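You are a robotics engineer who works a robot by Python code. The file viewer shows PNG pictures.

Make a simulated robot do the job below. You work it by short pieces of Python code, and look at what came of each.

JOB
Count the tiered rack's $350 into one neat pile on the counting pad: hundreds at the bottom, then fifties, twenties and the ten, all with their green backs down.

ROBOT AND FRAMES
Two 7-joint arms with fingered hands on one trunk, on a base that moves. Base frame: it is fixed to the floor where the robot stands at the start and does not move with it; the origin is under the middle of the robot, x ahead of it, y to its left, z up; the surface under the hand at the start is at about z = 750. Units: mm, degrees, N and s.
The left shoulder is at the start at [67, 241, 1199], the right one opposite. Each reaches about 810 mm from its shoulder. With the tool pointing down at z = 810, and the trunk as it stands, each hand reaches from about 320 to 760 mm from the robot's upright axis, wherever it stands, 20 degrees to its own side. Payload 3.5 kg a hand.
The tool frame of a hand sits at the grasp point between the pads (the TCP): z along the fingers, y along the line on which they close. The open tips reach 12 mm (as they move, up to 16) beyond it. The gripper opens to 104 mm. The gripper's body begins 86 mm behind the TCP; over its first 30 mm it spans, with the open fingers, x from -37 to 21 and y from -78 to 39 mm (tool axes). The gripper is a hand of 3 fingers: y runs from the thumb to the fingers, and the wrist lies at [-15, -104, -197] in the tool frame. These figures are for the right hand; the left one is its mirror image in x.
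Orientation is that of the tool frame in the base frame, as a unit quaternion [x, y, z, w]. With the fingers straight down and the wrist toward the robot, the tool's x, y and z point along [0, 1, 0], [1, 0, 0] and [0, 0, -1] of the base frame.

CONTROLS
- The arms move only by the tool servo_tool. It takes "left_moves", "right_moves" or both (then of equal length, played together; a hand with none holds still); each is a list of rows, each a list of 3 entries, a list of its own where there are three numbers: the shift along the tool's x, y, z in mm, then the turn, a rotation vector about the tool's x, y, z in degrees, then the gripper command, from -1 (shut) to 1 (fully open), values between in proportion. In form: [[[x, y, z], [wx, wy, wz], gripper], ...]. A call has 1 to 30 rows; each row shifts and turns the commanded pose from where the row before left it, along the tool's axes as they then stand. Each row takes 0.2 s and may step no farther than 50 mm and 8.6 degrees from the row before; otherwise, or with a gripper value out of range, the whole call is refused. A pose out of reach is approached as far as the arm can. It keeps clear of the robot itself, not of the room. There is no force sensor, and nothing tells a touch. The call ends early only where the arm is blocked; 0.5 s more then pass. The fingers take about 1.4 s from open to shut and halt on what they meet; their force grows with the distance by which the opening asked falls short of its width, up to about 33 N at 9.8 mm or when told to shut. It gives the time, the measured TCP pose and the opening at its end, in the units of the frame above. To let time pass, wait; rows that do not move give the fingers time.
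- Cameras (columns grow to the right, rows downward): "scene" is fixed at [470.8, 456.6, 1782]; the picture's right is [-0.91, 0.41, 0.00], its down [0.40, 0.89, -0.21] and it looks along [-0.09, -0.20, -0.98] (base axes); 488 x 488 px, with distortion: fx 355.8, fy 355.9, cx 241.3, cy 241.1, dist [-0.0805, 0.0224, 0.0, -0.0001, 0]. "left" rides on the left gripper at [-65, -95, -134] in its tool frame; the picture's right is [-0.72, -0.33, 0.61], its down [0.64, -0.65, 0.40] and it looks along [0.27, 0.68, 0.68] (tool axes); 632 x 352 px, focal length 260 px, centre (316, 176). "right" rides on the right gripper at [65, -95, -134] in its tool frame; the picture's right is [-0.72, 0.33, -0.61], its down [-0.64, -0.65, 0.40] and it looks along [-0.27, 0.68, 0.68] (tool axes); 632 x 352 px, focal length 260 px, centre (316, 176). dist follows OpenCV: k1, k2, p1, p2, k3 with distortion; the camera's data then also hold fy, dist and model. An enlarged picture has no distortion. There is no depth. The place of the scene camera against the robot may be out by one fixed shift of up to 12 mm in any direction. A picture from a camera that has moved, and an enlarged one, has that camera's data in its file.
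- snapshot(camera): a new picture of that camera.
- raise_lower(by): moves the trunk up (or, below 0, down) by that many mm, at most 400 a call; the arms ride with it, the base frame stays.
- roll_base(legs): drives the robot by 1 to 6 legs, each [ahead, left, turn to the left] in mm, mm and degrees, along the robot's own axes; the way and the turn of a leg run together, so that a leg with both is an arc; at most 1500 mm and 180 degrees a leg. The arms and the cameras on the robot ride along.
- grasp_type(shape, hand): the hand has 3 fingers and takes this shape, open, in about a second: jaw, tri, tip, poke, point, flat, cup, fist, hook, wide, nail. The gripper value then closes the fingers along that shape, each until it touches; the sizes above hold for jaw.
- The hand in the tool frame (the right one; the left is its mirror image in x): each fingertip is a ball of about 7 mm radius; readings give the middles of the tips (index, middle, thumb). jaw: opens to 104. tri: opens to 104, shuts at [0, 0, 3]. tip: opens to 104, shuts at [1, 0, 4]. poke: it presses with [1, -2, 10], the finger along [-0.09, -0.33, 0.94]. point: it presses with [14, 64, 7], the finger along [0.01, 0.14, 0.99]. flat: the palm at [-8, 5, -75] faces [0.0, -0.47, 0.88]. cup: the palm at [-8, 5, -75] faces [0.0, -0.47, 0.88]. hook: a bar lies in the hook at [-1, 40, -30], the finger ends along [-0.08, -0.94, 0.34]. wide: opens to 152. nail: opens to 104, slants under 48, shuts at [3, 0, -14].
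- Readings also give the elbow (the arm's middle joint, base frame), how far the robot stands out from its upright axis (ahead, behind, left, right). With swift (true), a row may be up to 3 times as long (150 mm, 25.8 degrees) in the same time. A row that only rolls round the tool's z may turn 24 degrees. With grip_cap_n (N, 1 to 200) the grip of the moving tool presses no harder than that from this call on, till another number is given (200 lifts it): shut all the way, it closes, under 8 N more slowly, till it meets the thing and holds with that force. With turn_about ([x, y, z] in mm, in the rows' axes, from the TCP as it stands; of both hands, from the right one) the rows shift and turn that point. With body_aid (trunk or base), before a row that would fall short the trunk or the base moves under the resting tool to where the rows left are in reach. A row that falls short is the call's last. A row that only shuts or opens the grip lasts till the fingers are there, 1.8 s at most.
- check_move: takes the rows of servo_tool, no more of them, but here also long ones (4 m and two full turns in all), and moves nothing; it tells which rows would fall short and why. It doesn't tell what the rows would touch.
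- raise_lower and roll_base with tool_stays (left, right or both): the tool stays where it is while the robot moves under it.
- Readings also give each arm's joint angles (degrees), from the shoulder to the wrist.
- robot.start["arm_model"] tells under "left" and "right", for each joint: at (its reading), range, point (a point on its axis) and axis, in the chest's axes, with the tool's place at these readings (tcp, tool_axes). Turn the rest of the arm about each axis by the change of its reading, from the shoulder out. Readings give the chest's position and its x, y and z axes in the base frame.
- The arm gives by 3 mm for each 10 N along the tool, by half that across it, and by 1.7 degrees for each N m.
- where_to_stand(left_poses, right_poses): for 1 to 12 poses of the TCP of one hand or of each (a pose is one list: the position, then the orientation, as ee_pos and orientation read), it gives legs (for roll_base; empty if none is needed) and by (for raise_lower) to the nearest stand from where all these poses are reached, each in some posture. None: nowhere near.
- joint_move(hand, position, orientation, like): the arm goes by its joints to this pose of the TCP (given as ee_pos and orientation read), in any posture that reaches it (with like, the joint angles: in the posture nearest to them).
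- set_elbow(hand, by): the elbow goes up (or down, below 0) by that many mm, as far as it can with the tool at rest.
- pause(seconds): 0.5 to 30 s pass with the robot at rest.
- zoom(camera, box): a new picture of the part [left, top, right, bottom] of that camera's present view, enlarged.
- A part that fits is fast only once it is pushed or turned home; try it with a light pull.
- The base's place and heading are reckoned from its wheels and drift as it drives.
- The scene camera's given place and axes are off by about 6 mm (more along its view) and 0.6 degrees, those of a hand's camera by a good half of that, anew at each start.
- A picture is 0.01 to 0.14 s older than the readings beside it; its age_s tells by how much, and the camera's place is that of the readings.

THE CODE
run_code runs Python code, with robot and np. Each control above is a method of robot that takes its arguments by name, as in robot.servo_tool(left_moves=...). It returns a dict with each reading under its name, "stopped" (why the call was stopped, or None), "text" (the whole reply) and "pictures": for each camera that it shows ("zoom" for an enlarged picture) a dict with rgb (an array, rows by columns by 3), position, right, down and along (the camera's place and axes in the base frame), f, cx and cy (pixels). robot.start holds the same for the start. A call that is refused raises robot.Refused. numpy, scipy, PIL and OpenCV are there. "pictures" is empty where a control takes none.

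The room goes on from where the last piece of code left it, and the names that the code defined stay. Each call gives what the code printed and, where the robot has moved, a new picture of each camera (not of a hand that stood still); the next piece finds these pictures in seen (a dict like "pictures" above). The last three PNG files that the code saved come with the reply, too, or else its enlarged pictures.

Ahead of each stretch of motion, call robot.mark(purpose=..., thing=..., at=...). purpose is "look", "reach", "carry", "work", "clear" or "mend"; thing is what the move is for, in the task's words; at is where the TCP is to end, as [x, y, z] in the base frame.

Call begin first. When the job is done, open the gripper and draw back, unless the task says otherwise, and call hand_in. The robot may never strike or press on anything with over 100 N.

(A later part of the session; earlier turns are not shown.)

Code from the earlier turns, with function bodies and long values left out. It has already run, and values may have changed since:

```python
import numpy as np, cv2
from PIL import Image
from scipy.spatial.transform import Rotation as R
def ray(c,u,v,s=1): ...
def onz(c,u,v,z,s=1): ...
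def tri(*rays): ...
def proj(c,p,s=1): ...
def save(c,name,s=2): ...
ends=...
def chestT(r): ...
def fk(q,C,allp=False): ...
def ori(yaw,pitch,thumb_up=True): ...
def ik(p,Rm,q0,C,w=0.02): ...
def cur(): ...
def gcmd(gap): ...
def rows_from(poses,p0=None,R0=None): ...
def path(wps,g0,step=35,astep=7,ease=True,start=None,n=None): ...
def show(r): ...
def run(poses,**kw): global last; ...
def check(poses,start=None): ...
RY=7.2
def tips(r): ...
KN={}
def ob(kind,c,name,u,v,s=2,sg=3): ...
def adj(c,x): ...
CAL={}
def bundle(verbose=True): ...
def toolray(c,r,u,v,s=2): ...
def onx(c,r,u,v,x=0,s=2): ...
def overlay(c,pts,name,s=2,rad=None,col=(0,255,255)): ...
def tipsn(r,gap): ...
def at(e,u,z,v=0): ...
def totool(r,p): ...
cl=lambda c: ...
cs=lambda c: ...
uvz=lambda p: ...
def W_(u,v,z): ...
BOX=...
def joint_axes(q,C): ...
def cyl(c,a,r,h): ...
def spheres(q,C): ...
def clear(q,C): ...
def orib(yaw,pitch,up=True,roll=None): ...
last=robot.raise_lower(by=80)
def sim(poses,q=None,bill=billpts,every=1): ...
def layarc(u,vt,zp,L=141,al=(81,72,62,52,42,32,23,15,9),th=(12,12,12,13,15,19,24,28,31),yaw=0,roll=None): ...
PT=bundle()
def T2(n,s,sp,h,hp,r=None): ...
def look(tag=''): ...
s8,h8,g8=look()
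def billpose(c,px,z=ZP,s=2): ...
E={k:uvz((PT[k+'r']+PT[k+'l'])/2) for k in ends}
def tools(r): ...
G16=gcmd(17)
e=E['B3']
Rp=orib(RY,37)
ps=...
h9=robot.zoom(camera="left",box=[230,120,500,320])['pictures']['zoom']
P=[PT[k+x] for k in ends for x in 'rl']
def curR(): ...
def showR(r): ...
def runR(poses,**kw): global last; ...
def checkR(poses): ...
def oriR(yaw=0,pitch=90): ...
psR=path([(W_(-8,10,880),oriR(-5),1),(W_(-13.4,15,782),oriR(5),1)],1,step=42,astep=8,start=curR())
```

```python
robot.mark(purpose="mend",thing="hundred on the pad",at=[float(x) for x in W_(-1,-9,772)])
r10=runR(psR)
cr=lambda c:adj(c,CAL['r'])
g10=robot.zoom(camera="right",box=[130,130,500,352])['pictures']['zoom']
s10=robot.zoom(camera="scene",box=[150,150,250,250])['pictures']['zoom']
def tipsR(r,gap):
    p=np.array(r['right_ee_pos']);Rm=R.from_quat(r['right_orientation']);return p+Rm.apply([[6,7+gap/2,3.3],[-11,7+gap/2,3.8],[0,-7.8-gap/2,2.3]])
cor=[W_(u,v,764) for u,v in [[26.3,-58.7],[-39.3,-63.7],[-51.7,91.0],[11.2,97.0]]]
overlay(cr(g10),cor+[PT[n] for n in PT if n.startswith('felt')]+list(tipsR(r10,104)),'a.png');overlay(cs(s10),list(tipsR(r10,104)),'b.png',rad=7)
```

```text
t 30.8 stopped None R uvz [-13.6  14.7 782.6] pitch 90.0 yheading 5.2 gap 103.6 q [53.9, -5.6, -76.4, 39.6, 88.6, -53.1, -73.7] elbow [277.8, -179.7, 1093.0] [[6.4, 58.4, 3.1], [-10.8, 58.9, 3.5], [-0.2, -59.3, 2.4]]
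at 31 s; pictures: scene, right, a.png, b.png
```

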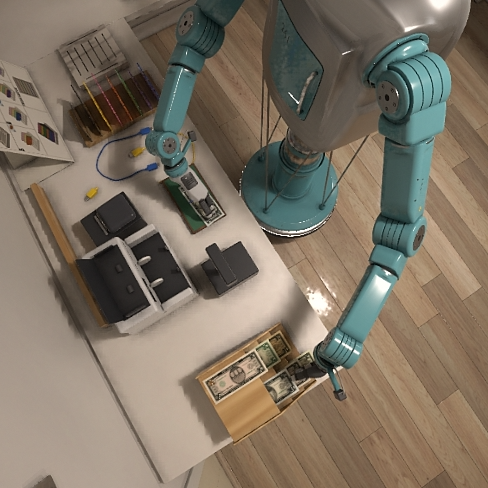

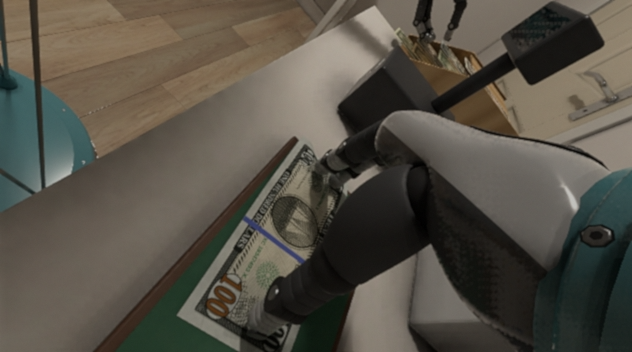

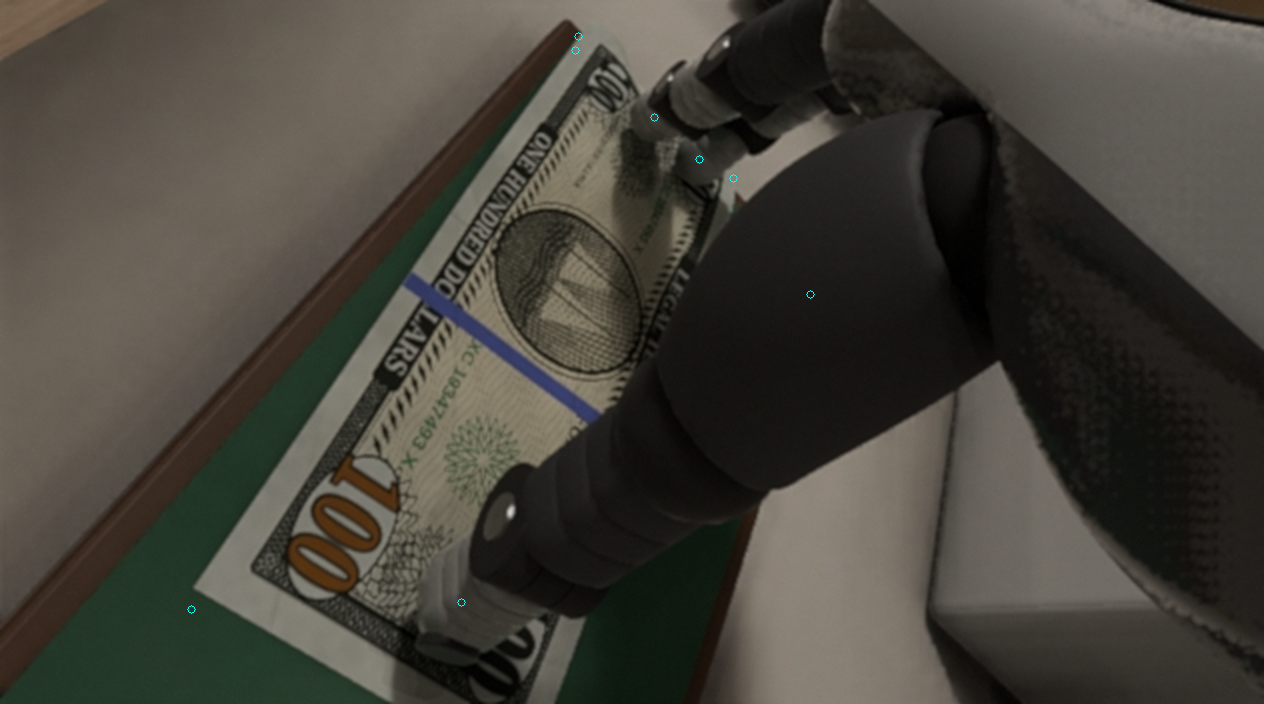

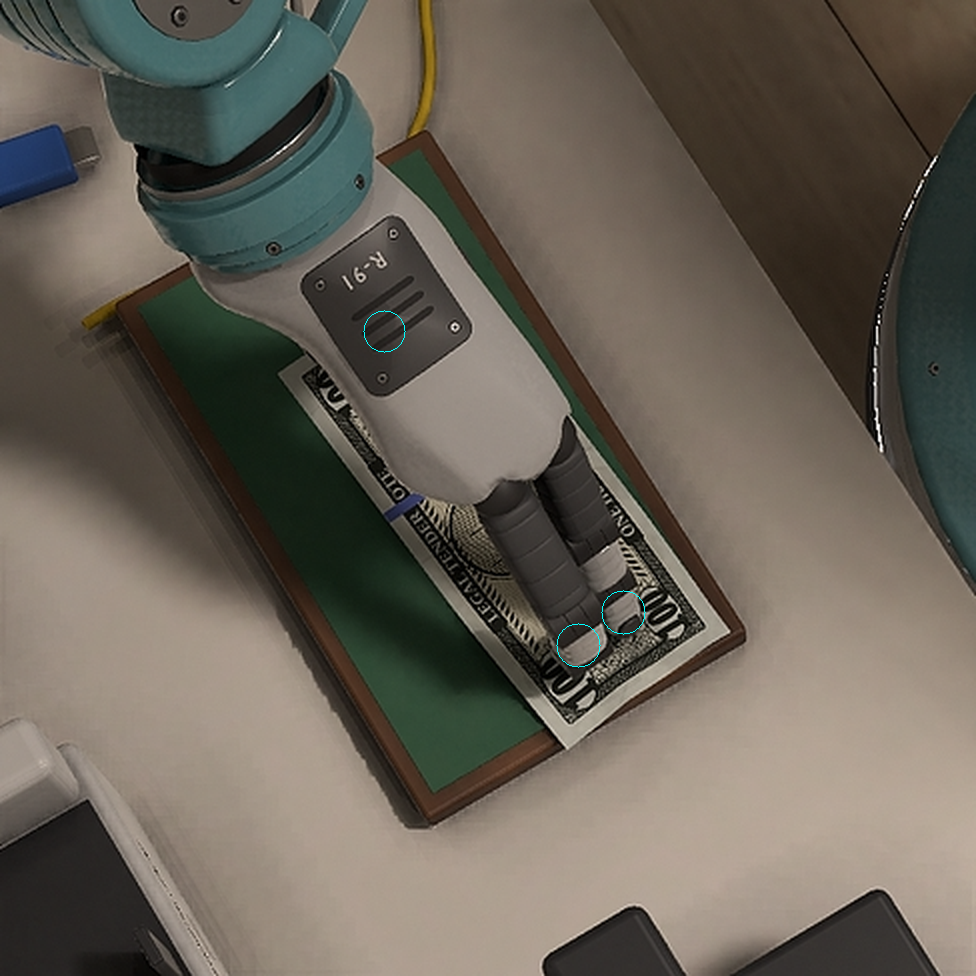

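```python
g10b=robot.zoom(camera="right",box=[255,115,385,205])['pictures']['zoom'];save(g10b,'a.png')
ob('r',g10,'b1tf',195,588,2,3);ob('s',s8,'b1tf',450,257,2,2);ob('l',h8,'b1tf',690,706,2,4)
ob('r',g10,'b1sf',408,279,2,3);ob('s',s8,'b1sf',561,402,2,2);ob('l',h8,'b1sf',587,552,2,2)
ob('s',s8,'b1sb',387,517,2,2);ob('l',h8,'b1sb',780,444,2,2);ob('r',g8,'b1sb',648,496,2,3)
ob('s',s8,'b1tb',277,371,2,2);ob('l',h8,'b1tb',873,602,2,2);ob('r',g8,'b1tb',901,557,2,3)
ob('r',g10,'padFL',569,19,2,4);ob('l',h8,'feltBL',758,148,2,2)
t=tipsR(r10,104)
for n,p in zip(['ri','rm','rt'],t): KN[n]=(p,1.0)
ob('r',g10,'ri',652,118,2,4);ob('r',g10,'rm',698,160,2,4);ob('r',g10,'rt',459,598,2,6);ob('s',s10,'ri',624,611,2,5);ob('s',s10,'rm',583,643,2,5)
ob('l',h9,'B3l',655,289,2,4);ob('l',h9,'B2l',477,146,2,4);ob('l',h9,'B1l',336,25,2,4);ob('l',h9,'A2r',68,672,2,4);ob('l',h9,'A3l',377,627,2,4)
PT=bundle()
for n in PT:
    if n[0] in 'pfb': print(n,uvz(PT[n]))
E={k:uvz((PT[k+'r']+PT[k+'l'])/2) for k in ends};print(E)
billpose(cs(s8),[(277,371),(450,257),(731,631),(567,750)],764)
```

```text
big l B1l [-0.9  8.6]
cost 46.0792399516125 {'s': [4.1, 3.26, -12.92, 0.22, 0.25, 0.29], 'l': [-3.42, 0.5, 1.73, -0.12, 0.2, -0.35], 'r': [2.89, 1.32, 0.16, 0.13, 0.37, 0.07]} z1,dz,zpad,w [770.5  25.5 762.9  65.8] sd [0.5 0.4 1.1 0.3]
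b1sb [ 20.2   3.3 767.8]
b1sf [-45.6  -1.2 767.4]
b1tb [ 25.6 -57.6 765.4]
b1tf [-40.5 -61.9 766.4]
feltBL [ 52.1  87.1 765.2]
feltBR [  52.6 -101.   761.8]
feltFL [-50.2  87.1 763.9]
feltFR [-52.3 -99.2 763.5]
foot [-20.3 445.9 751. ]
padBL [ 57.3  92.6 762.8]
padBR [  58.  -105.8  762.5]
padFL [-56.5  93.3 763.3]
padFR [ -57.  -104.6  762.9]
{'A1': array([-47.9, 495.4, 770.7]), 'A2': array([ -6.1, 494.8, 795.8]), 'A3': array([ 35.9, 494.6, 821.5]), 'A4': array([ 78.3, 494.3, 846.9]), 'B1': array([-47.4, 583. , 770.4]), 'B2': array([ -5.7, 582.8, 796. ]), 'B3': array([ 36.1, 583.4, 821.5])}
centre [-14.3  16.8] yaw 4.9/4.7 L 155.3 W 64.8 [[25.4, -58.3], [-40.7, -62.8], [-52.5, 91.1], [10.6, 97.2]]
at 31 s; pictures: a.png
```

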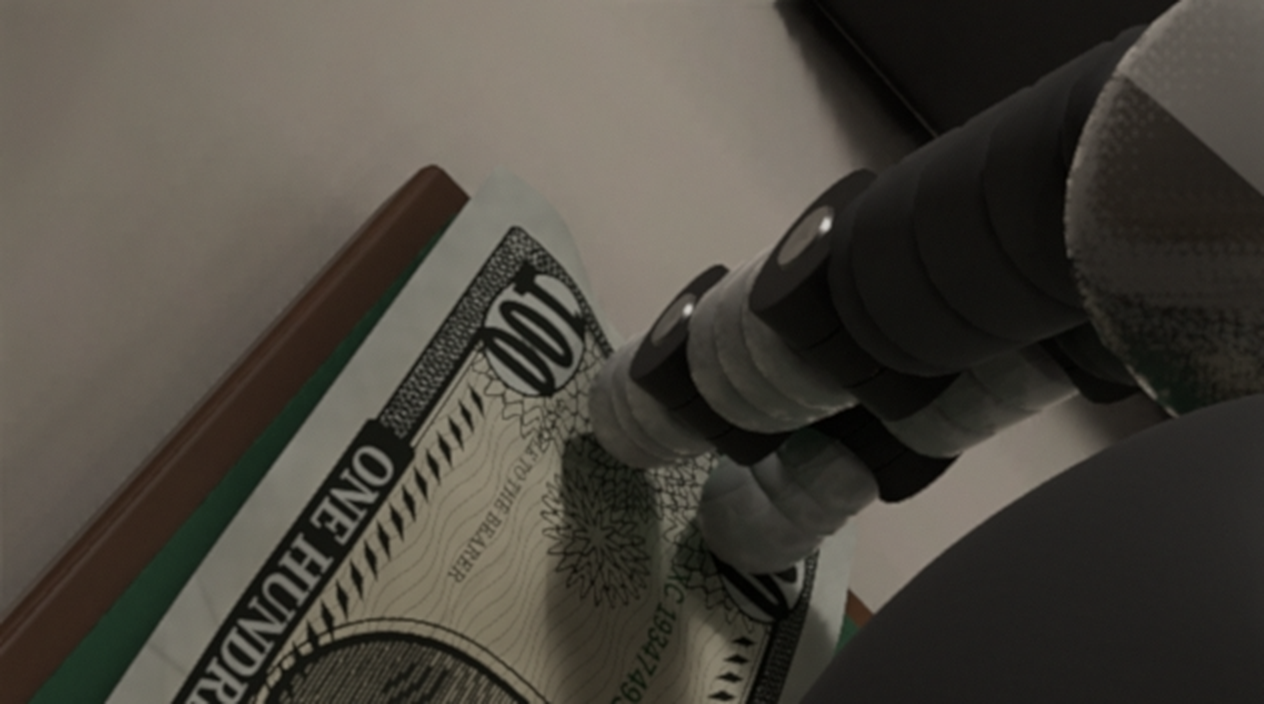

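```python
c0=np.array([-14.,16.5]);c1=np.array([-1.,-8.]);off=np.array([0.4,-1.8])
ps=[(W_(*(c0+off),776),oriR(5),1),(W_(*(c0+off),772.3),oriR(5),1),(W_(*(c0+off),772.3),oriR(5),1)]
for f in (0.15,0.45,0.8,1.0): ps.append((W_(*(c0+(c1-c0)*f+off),772.3),oriR(5*(1-f)),1))
r11=runR(ps)
g11=robot.zoom(camera="right",box=[130,130,500,352])['pictures']['zoom']
s11=robot.zoom(camera="scene",box=[150,150,250,250])['pictures']['zoom']
save(g11,'a.png');save(s11,'b.png')
```

```text
t 32.6 stopped None R uvz [ -1.1  -7.  776.3] pitch 89.1 yheading -0.1 gap 102.7 q [55.5, -3.1, -81.8, 38.3, 97.1, -48.2, -74.2] elbow [282.4, -195.2, 1099.9] [[6.1, 58.8, 3.7], [-10.6, 60.7, 3.9], [-0.4, -60.0, 1.0]]
at 33 s; pictures: scene, right, a.png, b.png
```

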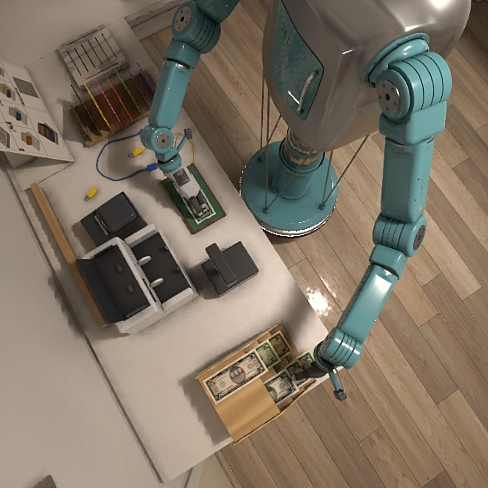

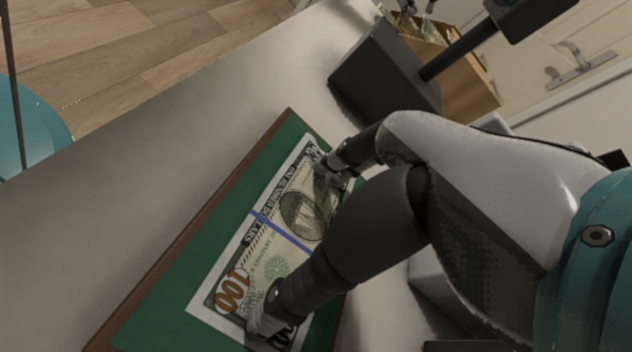

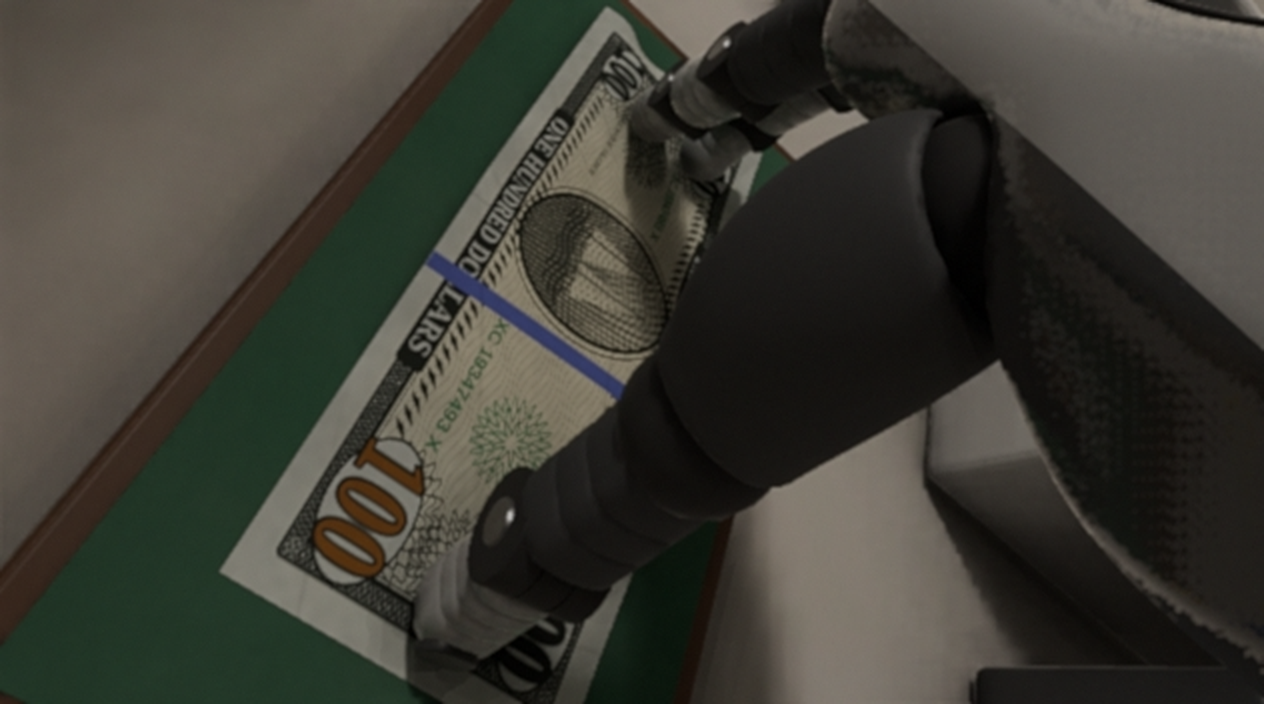

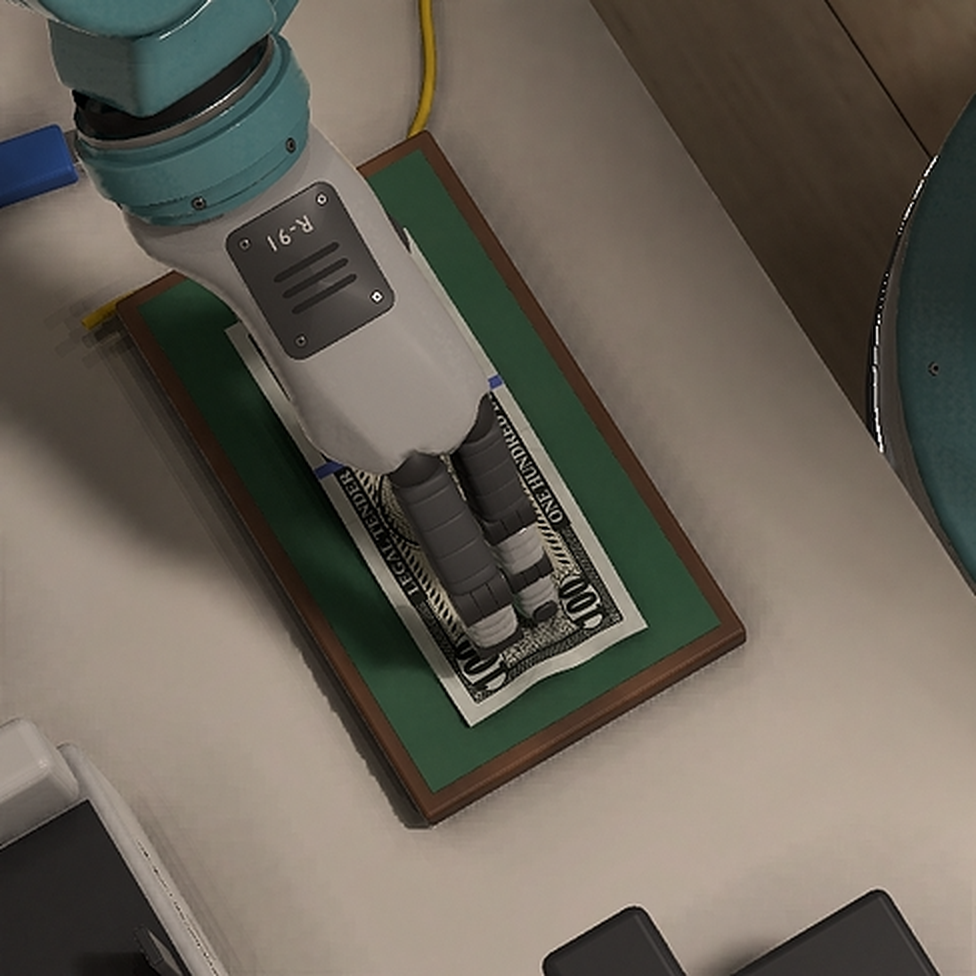

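```python
robot.mark(purpose="clear",thing="hundred on the pad",at=[float(x) for x in W_(0,-200,815)])
p0,R0=curR();u0=uvz(p0)
ps=[(W_(u0[0],u0[1],784),R0,1),(W_(u0[0],u0[1]-3,800),oriR(0,90),1)]
ps+=path([(W_(0,-70,818),oriR(0,92),1),(W_(0,-200,815),oriR(0,95),1)],1,step=42,start=ps[-1][:2])
r12=runR(ps)
s12=robot.zoom(camera="scene",box=[150,150,250,250])['pictures']['zoom']
g12=robot.zoom(camera="right",box=[200,70,420,200])['pictures']['zoom']
save(s12,'a.png');save(g12,'b.png')
```

```text
t 34.9 stopped None R uvz [  -1.2 -201.4  811.5] pitch 84.3 yheading -0.2 gap 97.5 q [60.7, 27.3, -83.6, 65.4, 97.7, -55.5, -71.2] elbow [282.8, -355.4, 1128.4] [[6.1, 58.8, 3.7], [-11.0, 59.7, 3.8], [-0.1, -59.2, 1.3]]
at 36 s; pictures: scene, right, a.png, b.png
```

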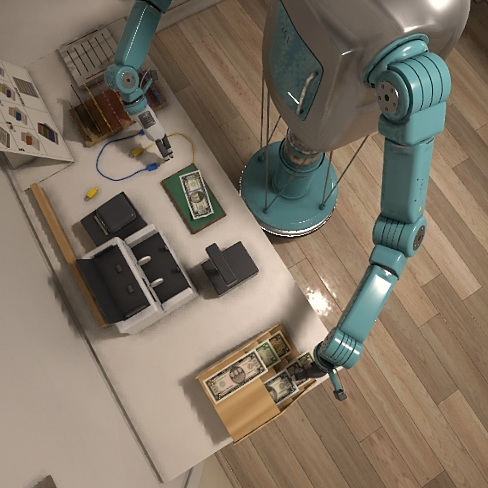

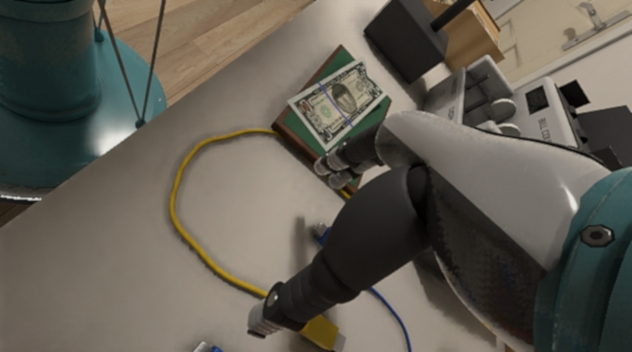

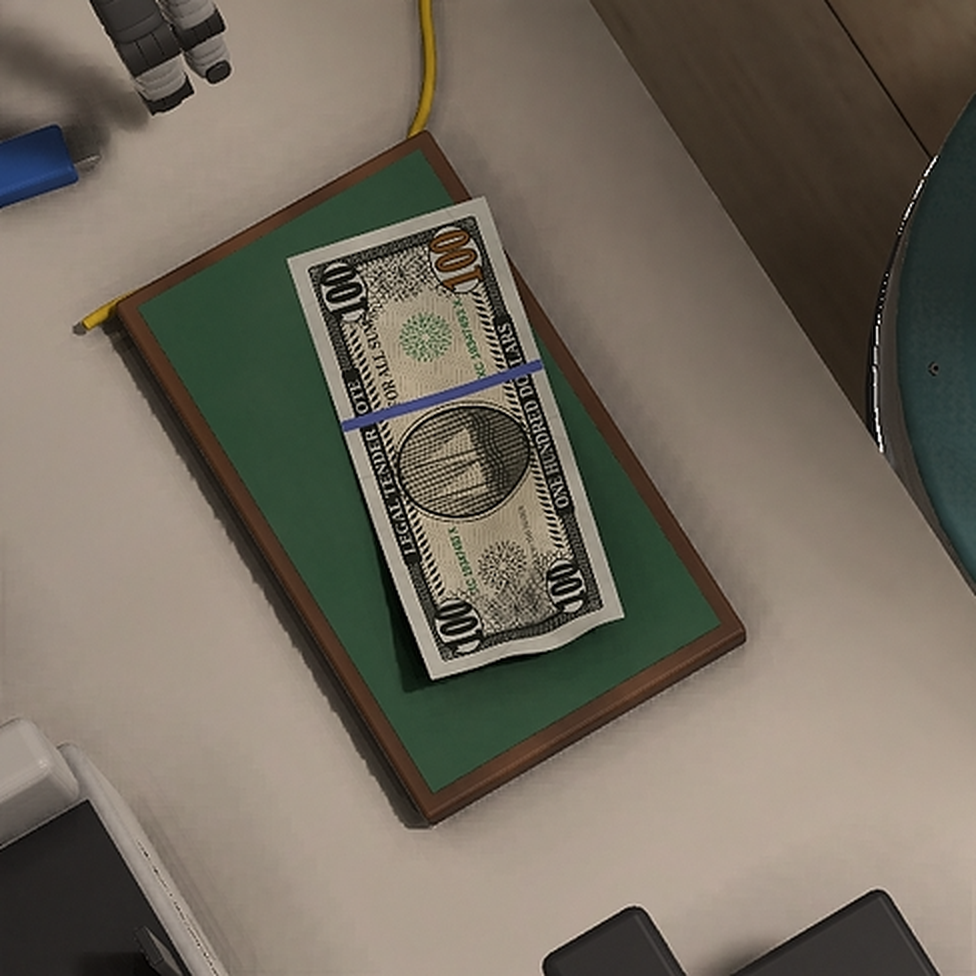

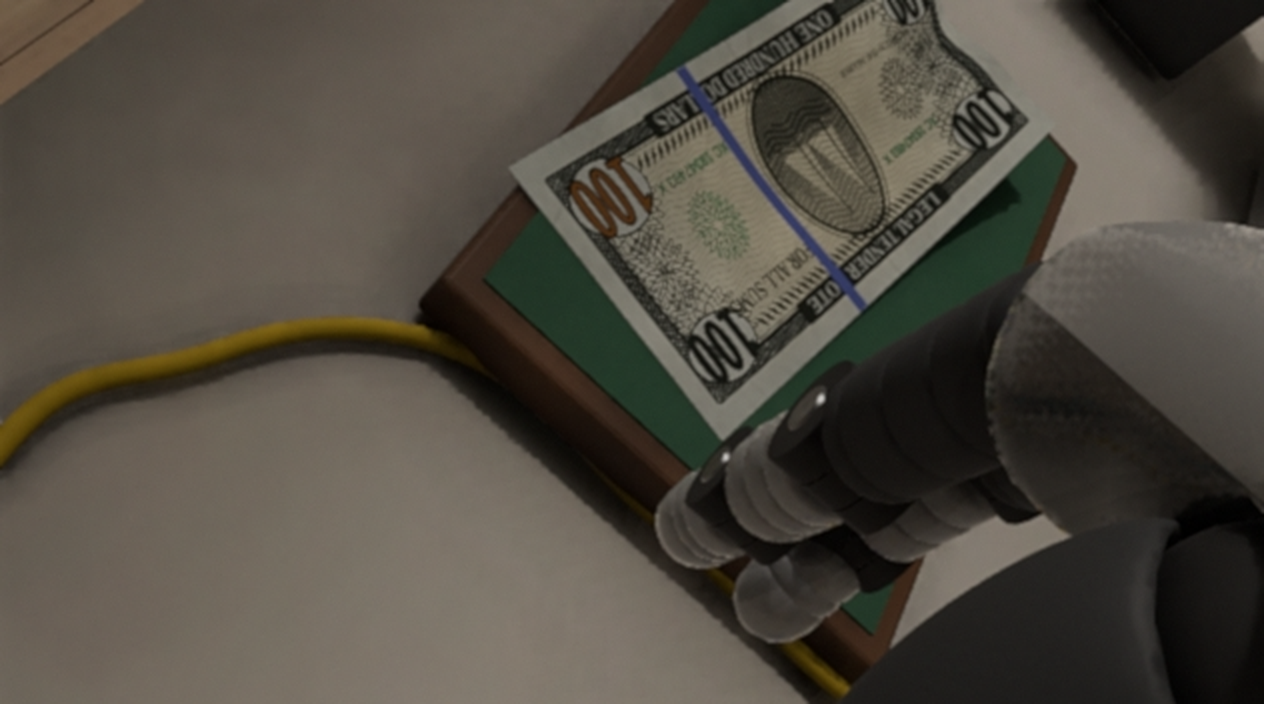

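```python
ga=robot.zoom(camera="right",box=[320,45,410,115])['pictures']['zoom']
last=robot.pause(seconds=1.5)
s13=robot.zoom(camera="scene",box=[150,150,250,250])['pictures']['zoom']
g13=robot.zoom(camera="right",box=[320,45,410,115])['pictures']['zoom']
save(s13,'a.png');save(ga,'b.png');save(g13,'c.png')
print(last['time'])
def T3(n,s,sp,g,gp):
    p,e=tri(ray(cs(s),*sp,2),ray(cr(g),*gp,2));print(n,uvz(p),e)
T3('tip front',s12,(485,196),g12,(509,168));T3('tip back',s12,(287,258),g12,(724,443));T3('held back',s12,(431,679),g12,(1053,128))
T3('stripe back',s12,(343,427),g12,(863,307));T3('stripe front',s12,(542,366),g12,(681,69));T3('feltFR',s12,(421,148),g12,(486,279))
```

```text
39.7
tip front [-60.3 -74.  766.3] [0.2, 0.2]
tip back [  4.4 -89.  766.4] [0.5, 0.5]
held back [ 35.9  61.3 783.2] [0.3, 0.3]
stripe back [ 17.4 -29.3 768.4] [0.2, 0.2]
stripe front [-46.4 -14.2 767.5] [0.1, 0.1]
feltFR [-50.9 -99.3 766. ] [0.5, 0.5]
at 41 s; pictures: scene, a.png, b.png, c.png
```

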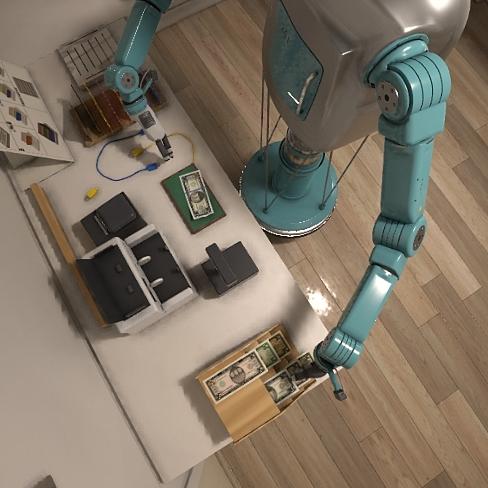

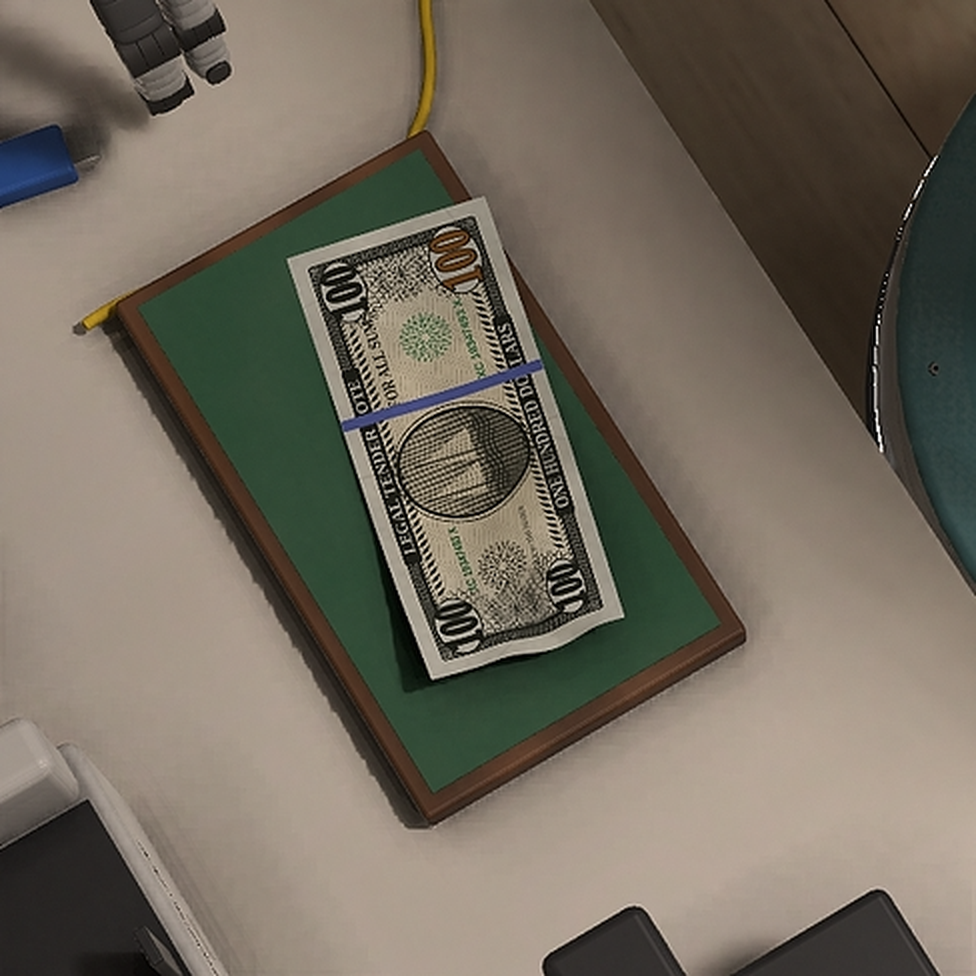

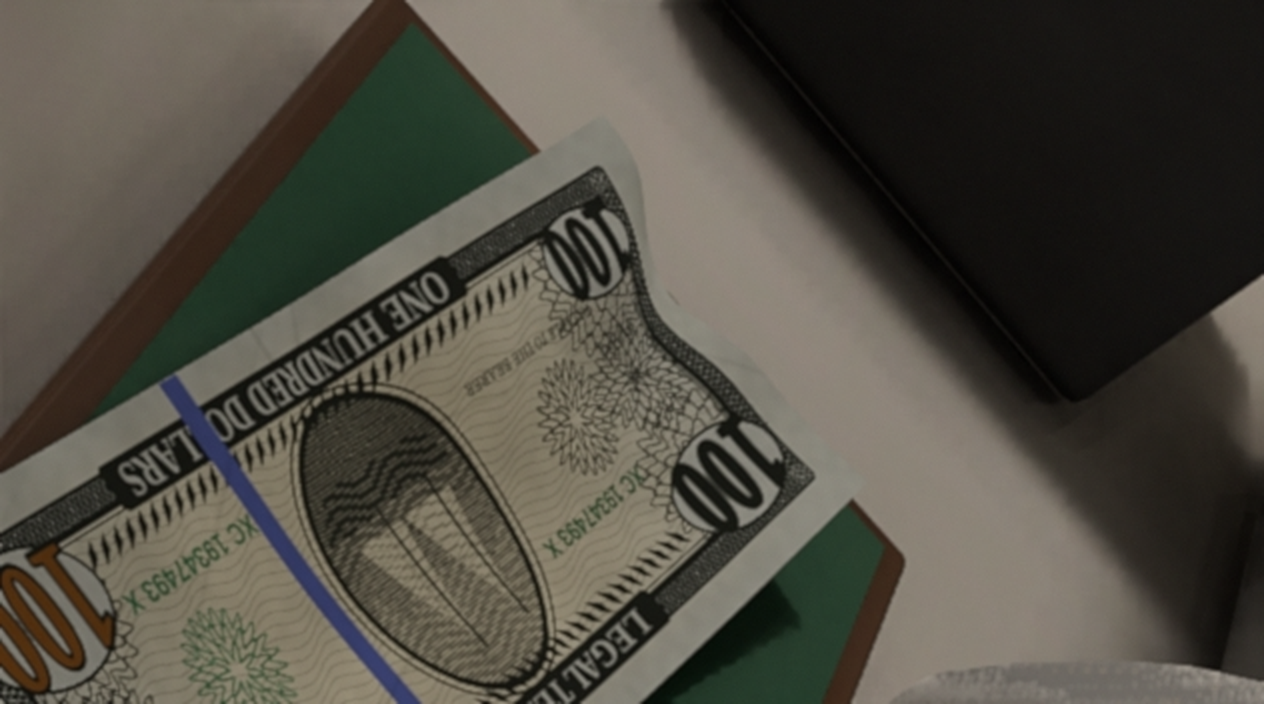

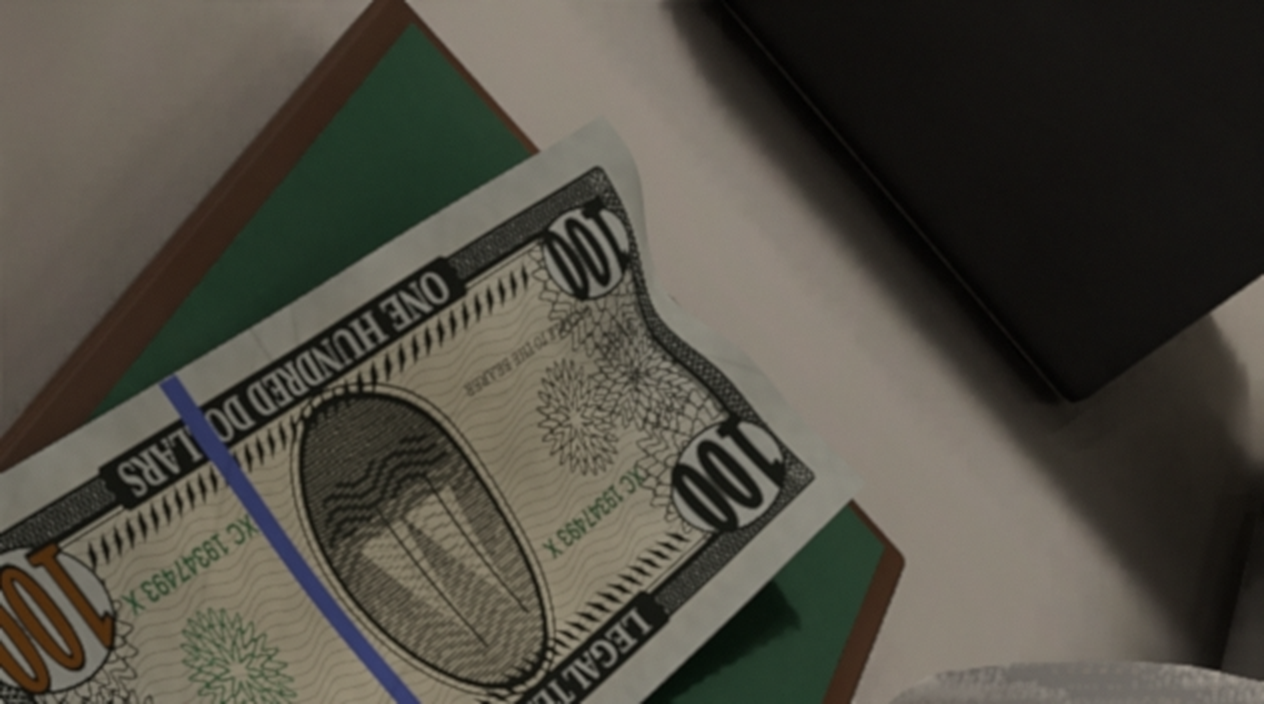

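```python
sa=robot.zoom(camera="scene",box=[185,195,221,231])['pictures']['zoom']
gb=robot.zoom(camera="right",box=[345,52,400,110])['pictures']['zoom']
def savec(c,name,s=2,gam=0.7):
    im=np.clip((c['rgb']/255.)**gam*300,0,255).astype(np.uint8);im=Image.fromarray(im);im.resize((int(im.width*s),int(im.height*s)),Image.LANCZOS).save(name)
savec(sa,'a.png');savec(gb,'b.png')
```

```text
at 43 s; pictures: a.png, b.png
```

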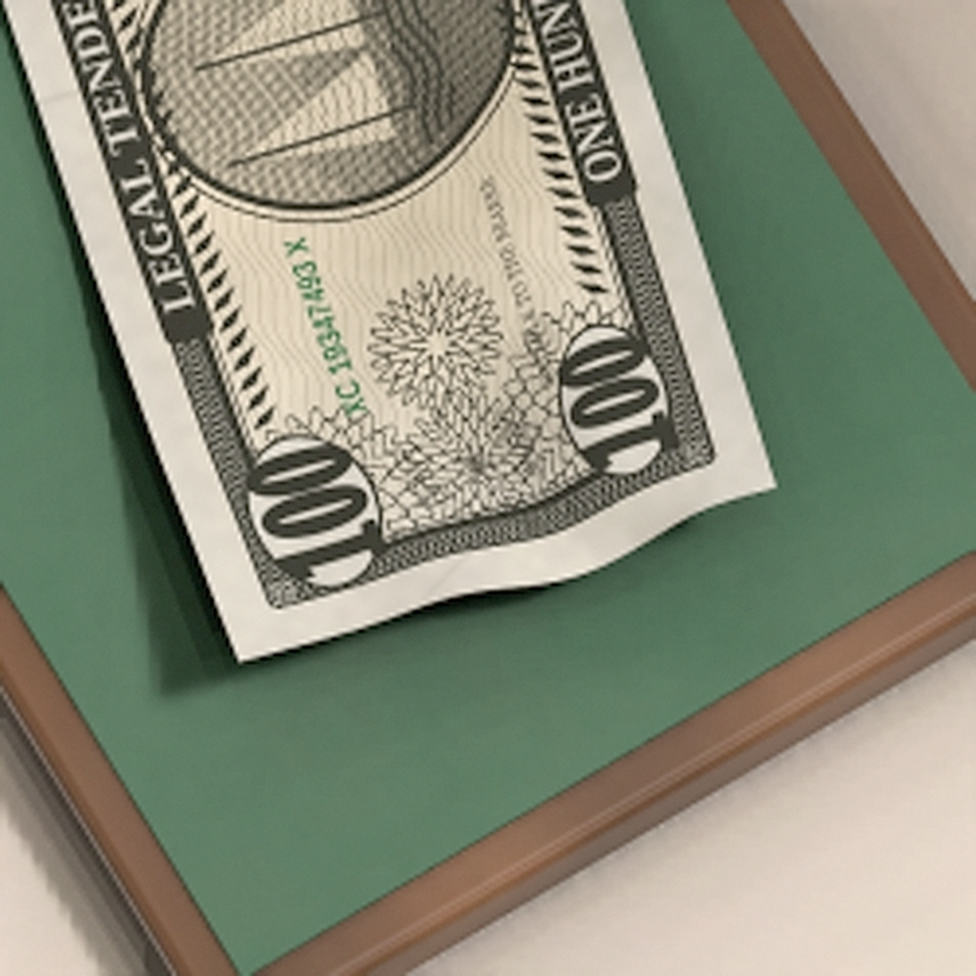

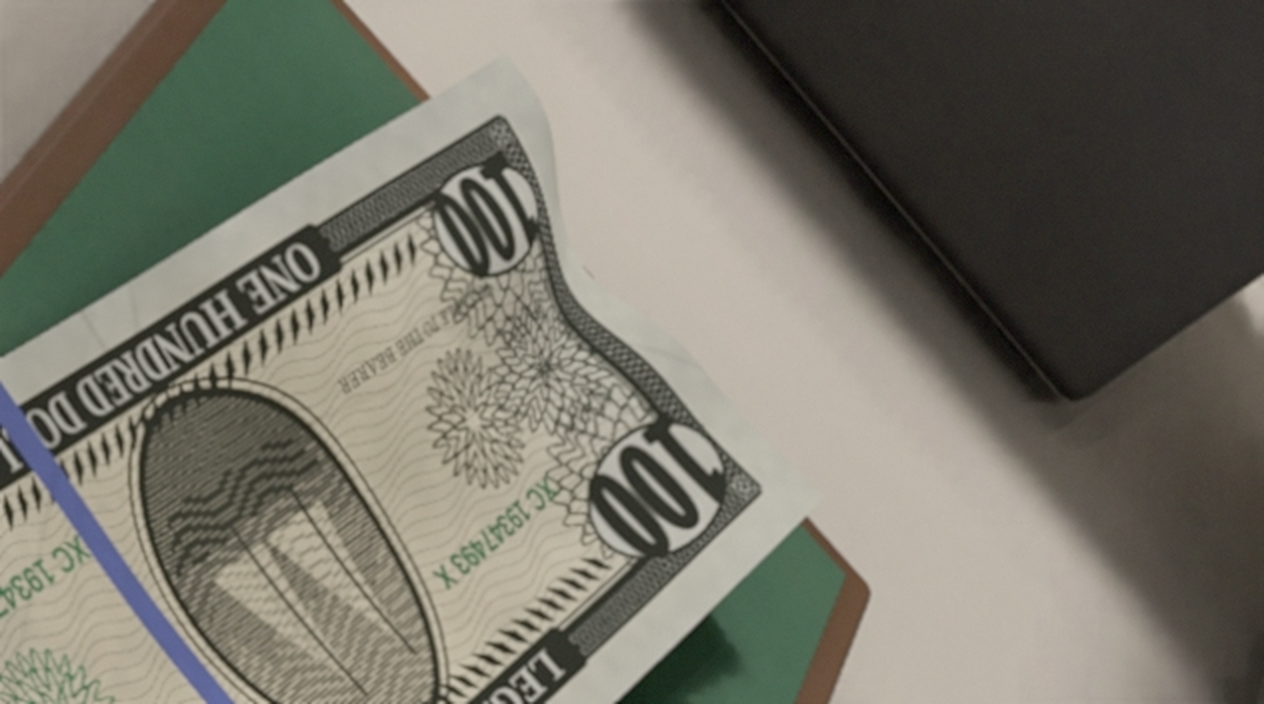

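```python
for n,a,b in [('corner back',(239,662),(822,503)),('corner front',(777,487),(505,56)),('frame back',(271,608),(762,489)),('frame front',(715,461),(501,115)),('rosette',(436,344),(474,420)),('star',(477,464),(547,371)),
  ('L end',(188,340),(575,647)),('O end',(622,197),(325,243)),('mast1',(231,163),(414,652)),('mast2',(195,69),(365,694)),('X',(297,245),(443,580))]:
    T3(n,sa,a,gb,b)
p,e=tri(ray(cs(sa),248,976,2),ray(cr(gb),847,570,2));print('feltBL',uvz(p),e)
```

```text
corner back [ 36.1  61.7 783.7] [0.5, 0.5]
corner front [-24.2  75.7 783.9] [0.5, 0.5]
frame back [ 29.6  57.7 781.5] [0.2, 0.2]
frame front [-20.3  69.1 782.3] [0.3, 0.3]
rosette [ -1.8  37.9 772.3] [0.2, 0.2]
star [  1.9  53.  774.4] [0.6, 0.6]
L end [ 21.5  22.7 771.5] [0.3, 0.3]
O end [-27.6  35.  775.4] [0.5, 0.5]
mast1 [  6.8   5.8 767.6] [0.3, 0.3]
mast2 [  4.4  -5.9 767.6] [0.1, 0.1]
X [  5.4  18.3 768.2] [0.4, 0.4]
feltBL [ 52.7  88.1 767. ] [0.5, 0.5]
at 43 s; pictures: none, as the robot has not moved
```

```python
g14=robot.zoom(camera="right",box=[320,45,410,115])['pictures']['zoom']
a=cv2.cvtColor(ga['rgb'],cv2.COLOR_RGB2GRAY);b=cv2.cvtColor(g14['rgb'],cv2.COLOR_RGB2GRAY)
fl=cv2.calcOpticalFlowFarneback(a,b,None,0.5,3,31,5,7,1.5,0)
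for n,(u,v) in {'front 100':(292,125),'back 100':(362,240),'oval':(210,265),'box corner':(535,195),'pad corner':(200,15)}.items(): print(n,np.round(fl[v-5:v+5,u-5:u+5].mean((0,1)),2).tolist())
print(last['text'])
```

```text
front 100 [0.009999999776482582, 0.009999999776482582]
back 100 [0.009999999776482582, 0.019999999552965164]
oval [0.0, -0.0]
box corner [0.10999999940395355, 0.07000000029802322]
pad corner [-0.019999999552965164, -0.07999999821186066]
time: 39.7
left_ee_pos: [393.5, 658.2, 826.5]
left_orientation: [-0.587, 0.676, -0.252, 0.367]
left_finger_gap: 16.9
left_shape: jaw
left_fingertips: [[-6.4, 15.4, 3.7], [11.3, 15.9, 2.7], [-0.2, -16.0, 2.2]]
left_joint angles: [5.3, 39.0, 25.7, 68.0, 33.5, -69.9, 142.9]
left_elbow: [78.0, 441.0, 1053.1]
right_ee_pos: [469.5, -123.8, 811.6]
right_orientation: [-0.061, 0.997, -0.051, 0.002]
right_finger_gap: 97.5
right_shape: jaw
right_fingertips: [[6.1, 58.8, 3.7], [-11.0, 59.7, 3.8], [-0.1, -59.2, 1.3]]
right_joint angles: [60.8, 27.2, -83.6, 65.3, 97.6, -55.5, -71.1]
right_elbow: [282.8, -355.4, 1128.4]
trunk travel left (down, up): [-376.0, 378.0]
robot x, y, heading: [-2.0, -3.4, -0.1]
stands out: [546.0, 240.0, 704.0, 421.0]
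chest position: [27.0, 0.2, 1281.5]
chest axes: [[0.9972, 0.0, -0.0751], [0.0, 1.0, 0.0], [0.0751, 0.0, 0.9972]]
at 45 s; pictures: 097_zoom.png
```

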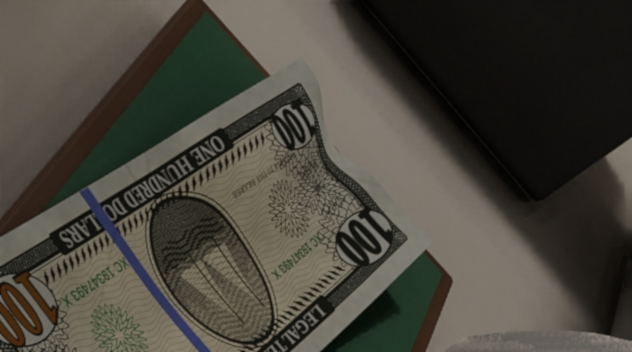

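```python
ZP=766.
def oriX(yaw): return ori(RY+yaw,90,False)
G32=gcmd(32)
psR=path([(W_(-5,-60,835),oriX(40),gcmd(70)),(W_(3.1,56,812),oriX(-13),G32),(W_(3.1,56,797),oriX(-13),G32)],1,step=42,astep=8,start=curR())
robot.mark(purpose="mend",thing="hundred on the pad",at=[float(x) for x in W_(0,56.5,780)])
print(robot.check_move(right_moves=rows_from(psR+[(W_(0,56.5,778),oriX(0),G32)],*curR()))['text'])
```

```text
every row is in reach
right fingertips at the last pose, as now bent (base frame): [[496.0, 145.0, 777.0], [498.0, 128.0, 775.0], [380.0, 124.0, 779.0]]
at 46 s; pictures: scene
```

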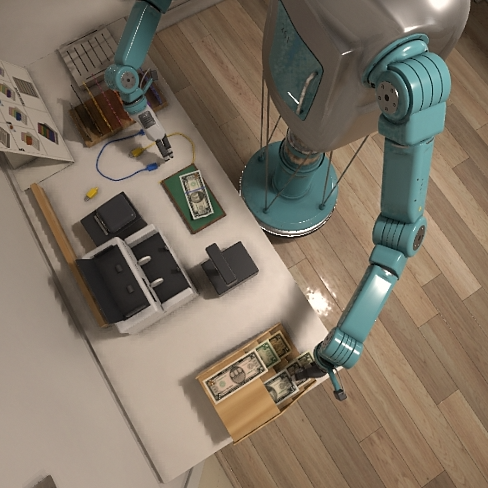

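```python
r15=runR(psR)
g15=robot.zoom(camera="right",box=[190,130,400,300])['pictures']['zoom']
s15=robot.zoom(camera="scene",box=[150,150,250,250])['pictures']['zoom']
savec(g15,'a.png');save(s15,'b.png')
```

```text
t 51.1 stopped None R uvz [  3.3  54.  797.5] pitch 90.0 yheading -102.8 gap 30.4 q [47.7, -17.1, -86.4, 52.0, 5.6, -72.9, 89.0] elbow [241.1, -128.2, 1080.7] [[5.6, 21.2, 3.4], [-11.7, 22.2, 3.6], [-0.7, -21.7, 3.3]]
at 51 s; pictures: scene, right, a.png, b.png
```

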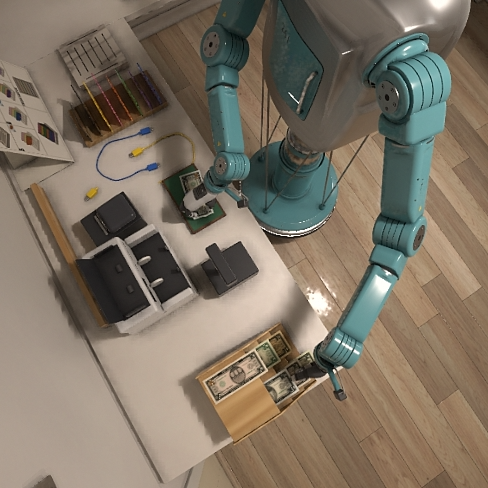

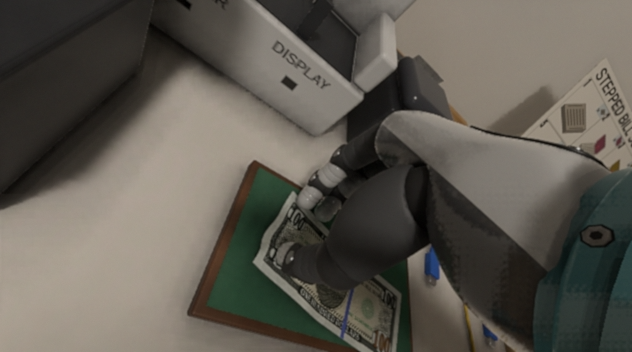

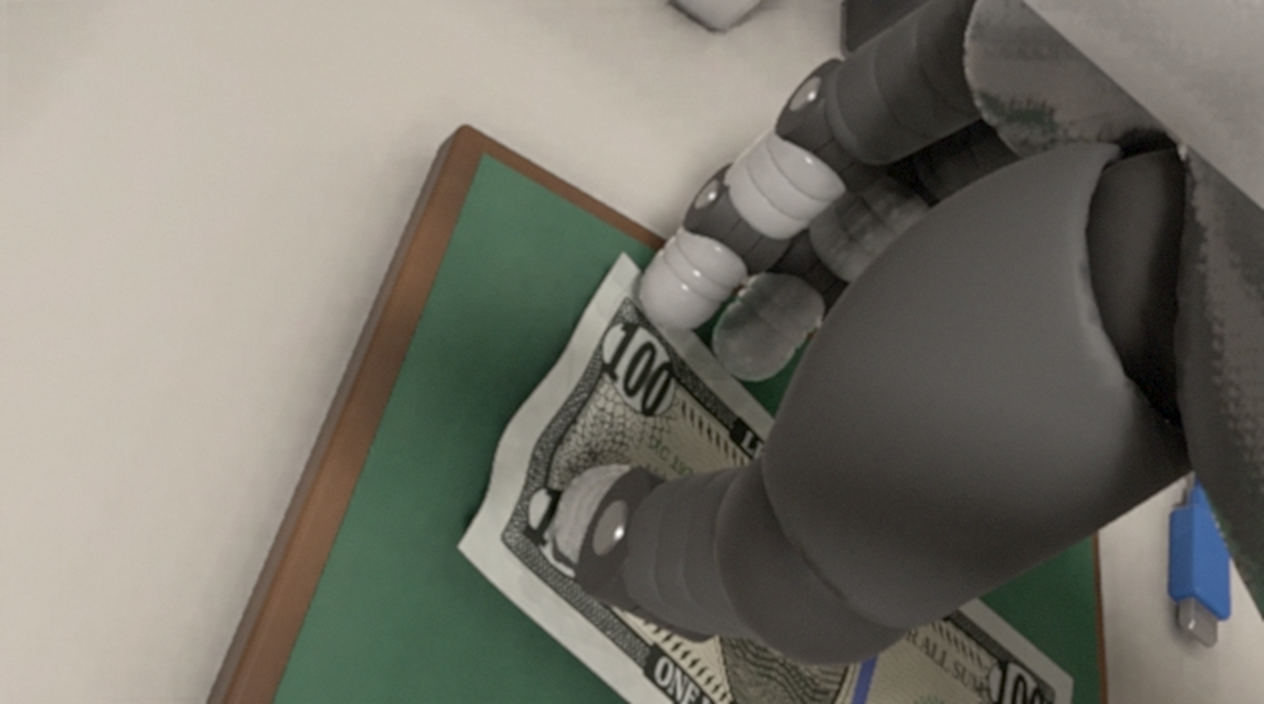

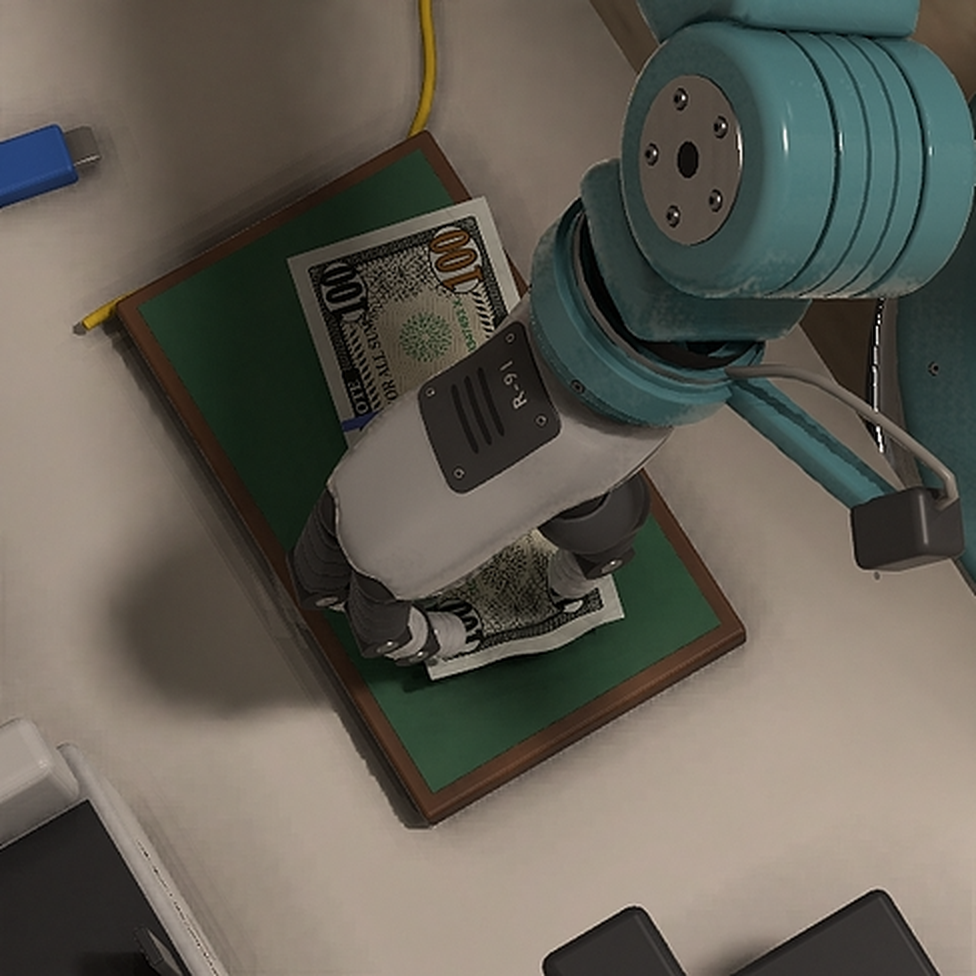

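```python
ps=[(W_(3.1,55.5,789),oriX(-13),G32),(W_(3.1,55.5,783),oriX(-13),G32),(W_(3.1,55.5,781),oriX(-13),G32),
    (W_(2.3,55.7,781),oriX(-10),G32),(W_(1.2,56,781),oriX(-5.5),G32),(W_(0.3,56.3,781),oriX(-1.5),G32),(W_(0,56.5,781),oriX(0),G32)]
r16=runR(ps)
g16=robot.zoom(camera="right",box=[190,130,400,300])['pictures']['zoom']
s16=robot.zoom(camera="scene",box=[150,150,250,250])['pictures']['zoom']
savec(g16,'a.png');save(s16,'b.png')
```

```text
t 53.4 stopped None R uvz [ -1.1  57.  781.9] pitch 89.8 yheading -90.0 gap 31.5 q [51.6, -13.8, -96.2, 54.4, 12.7, -63.3, 85.4] elbow [255.4, -142.8, 1084.8] [[5.6, 22.9, 4.2], [-10.8, 23.0, 3.7], [0.2, -24.1, 2.5]]
at 53 s; pictures: scene, right, a.png, b.png
```

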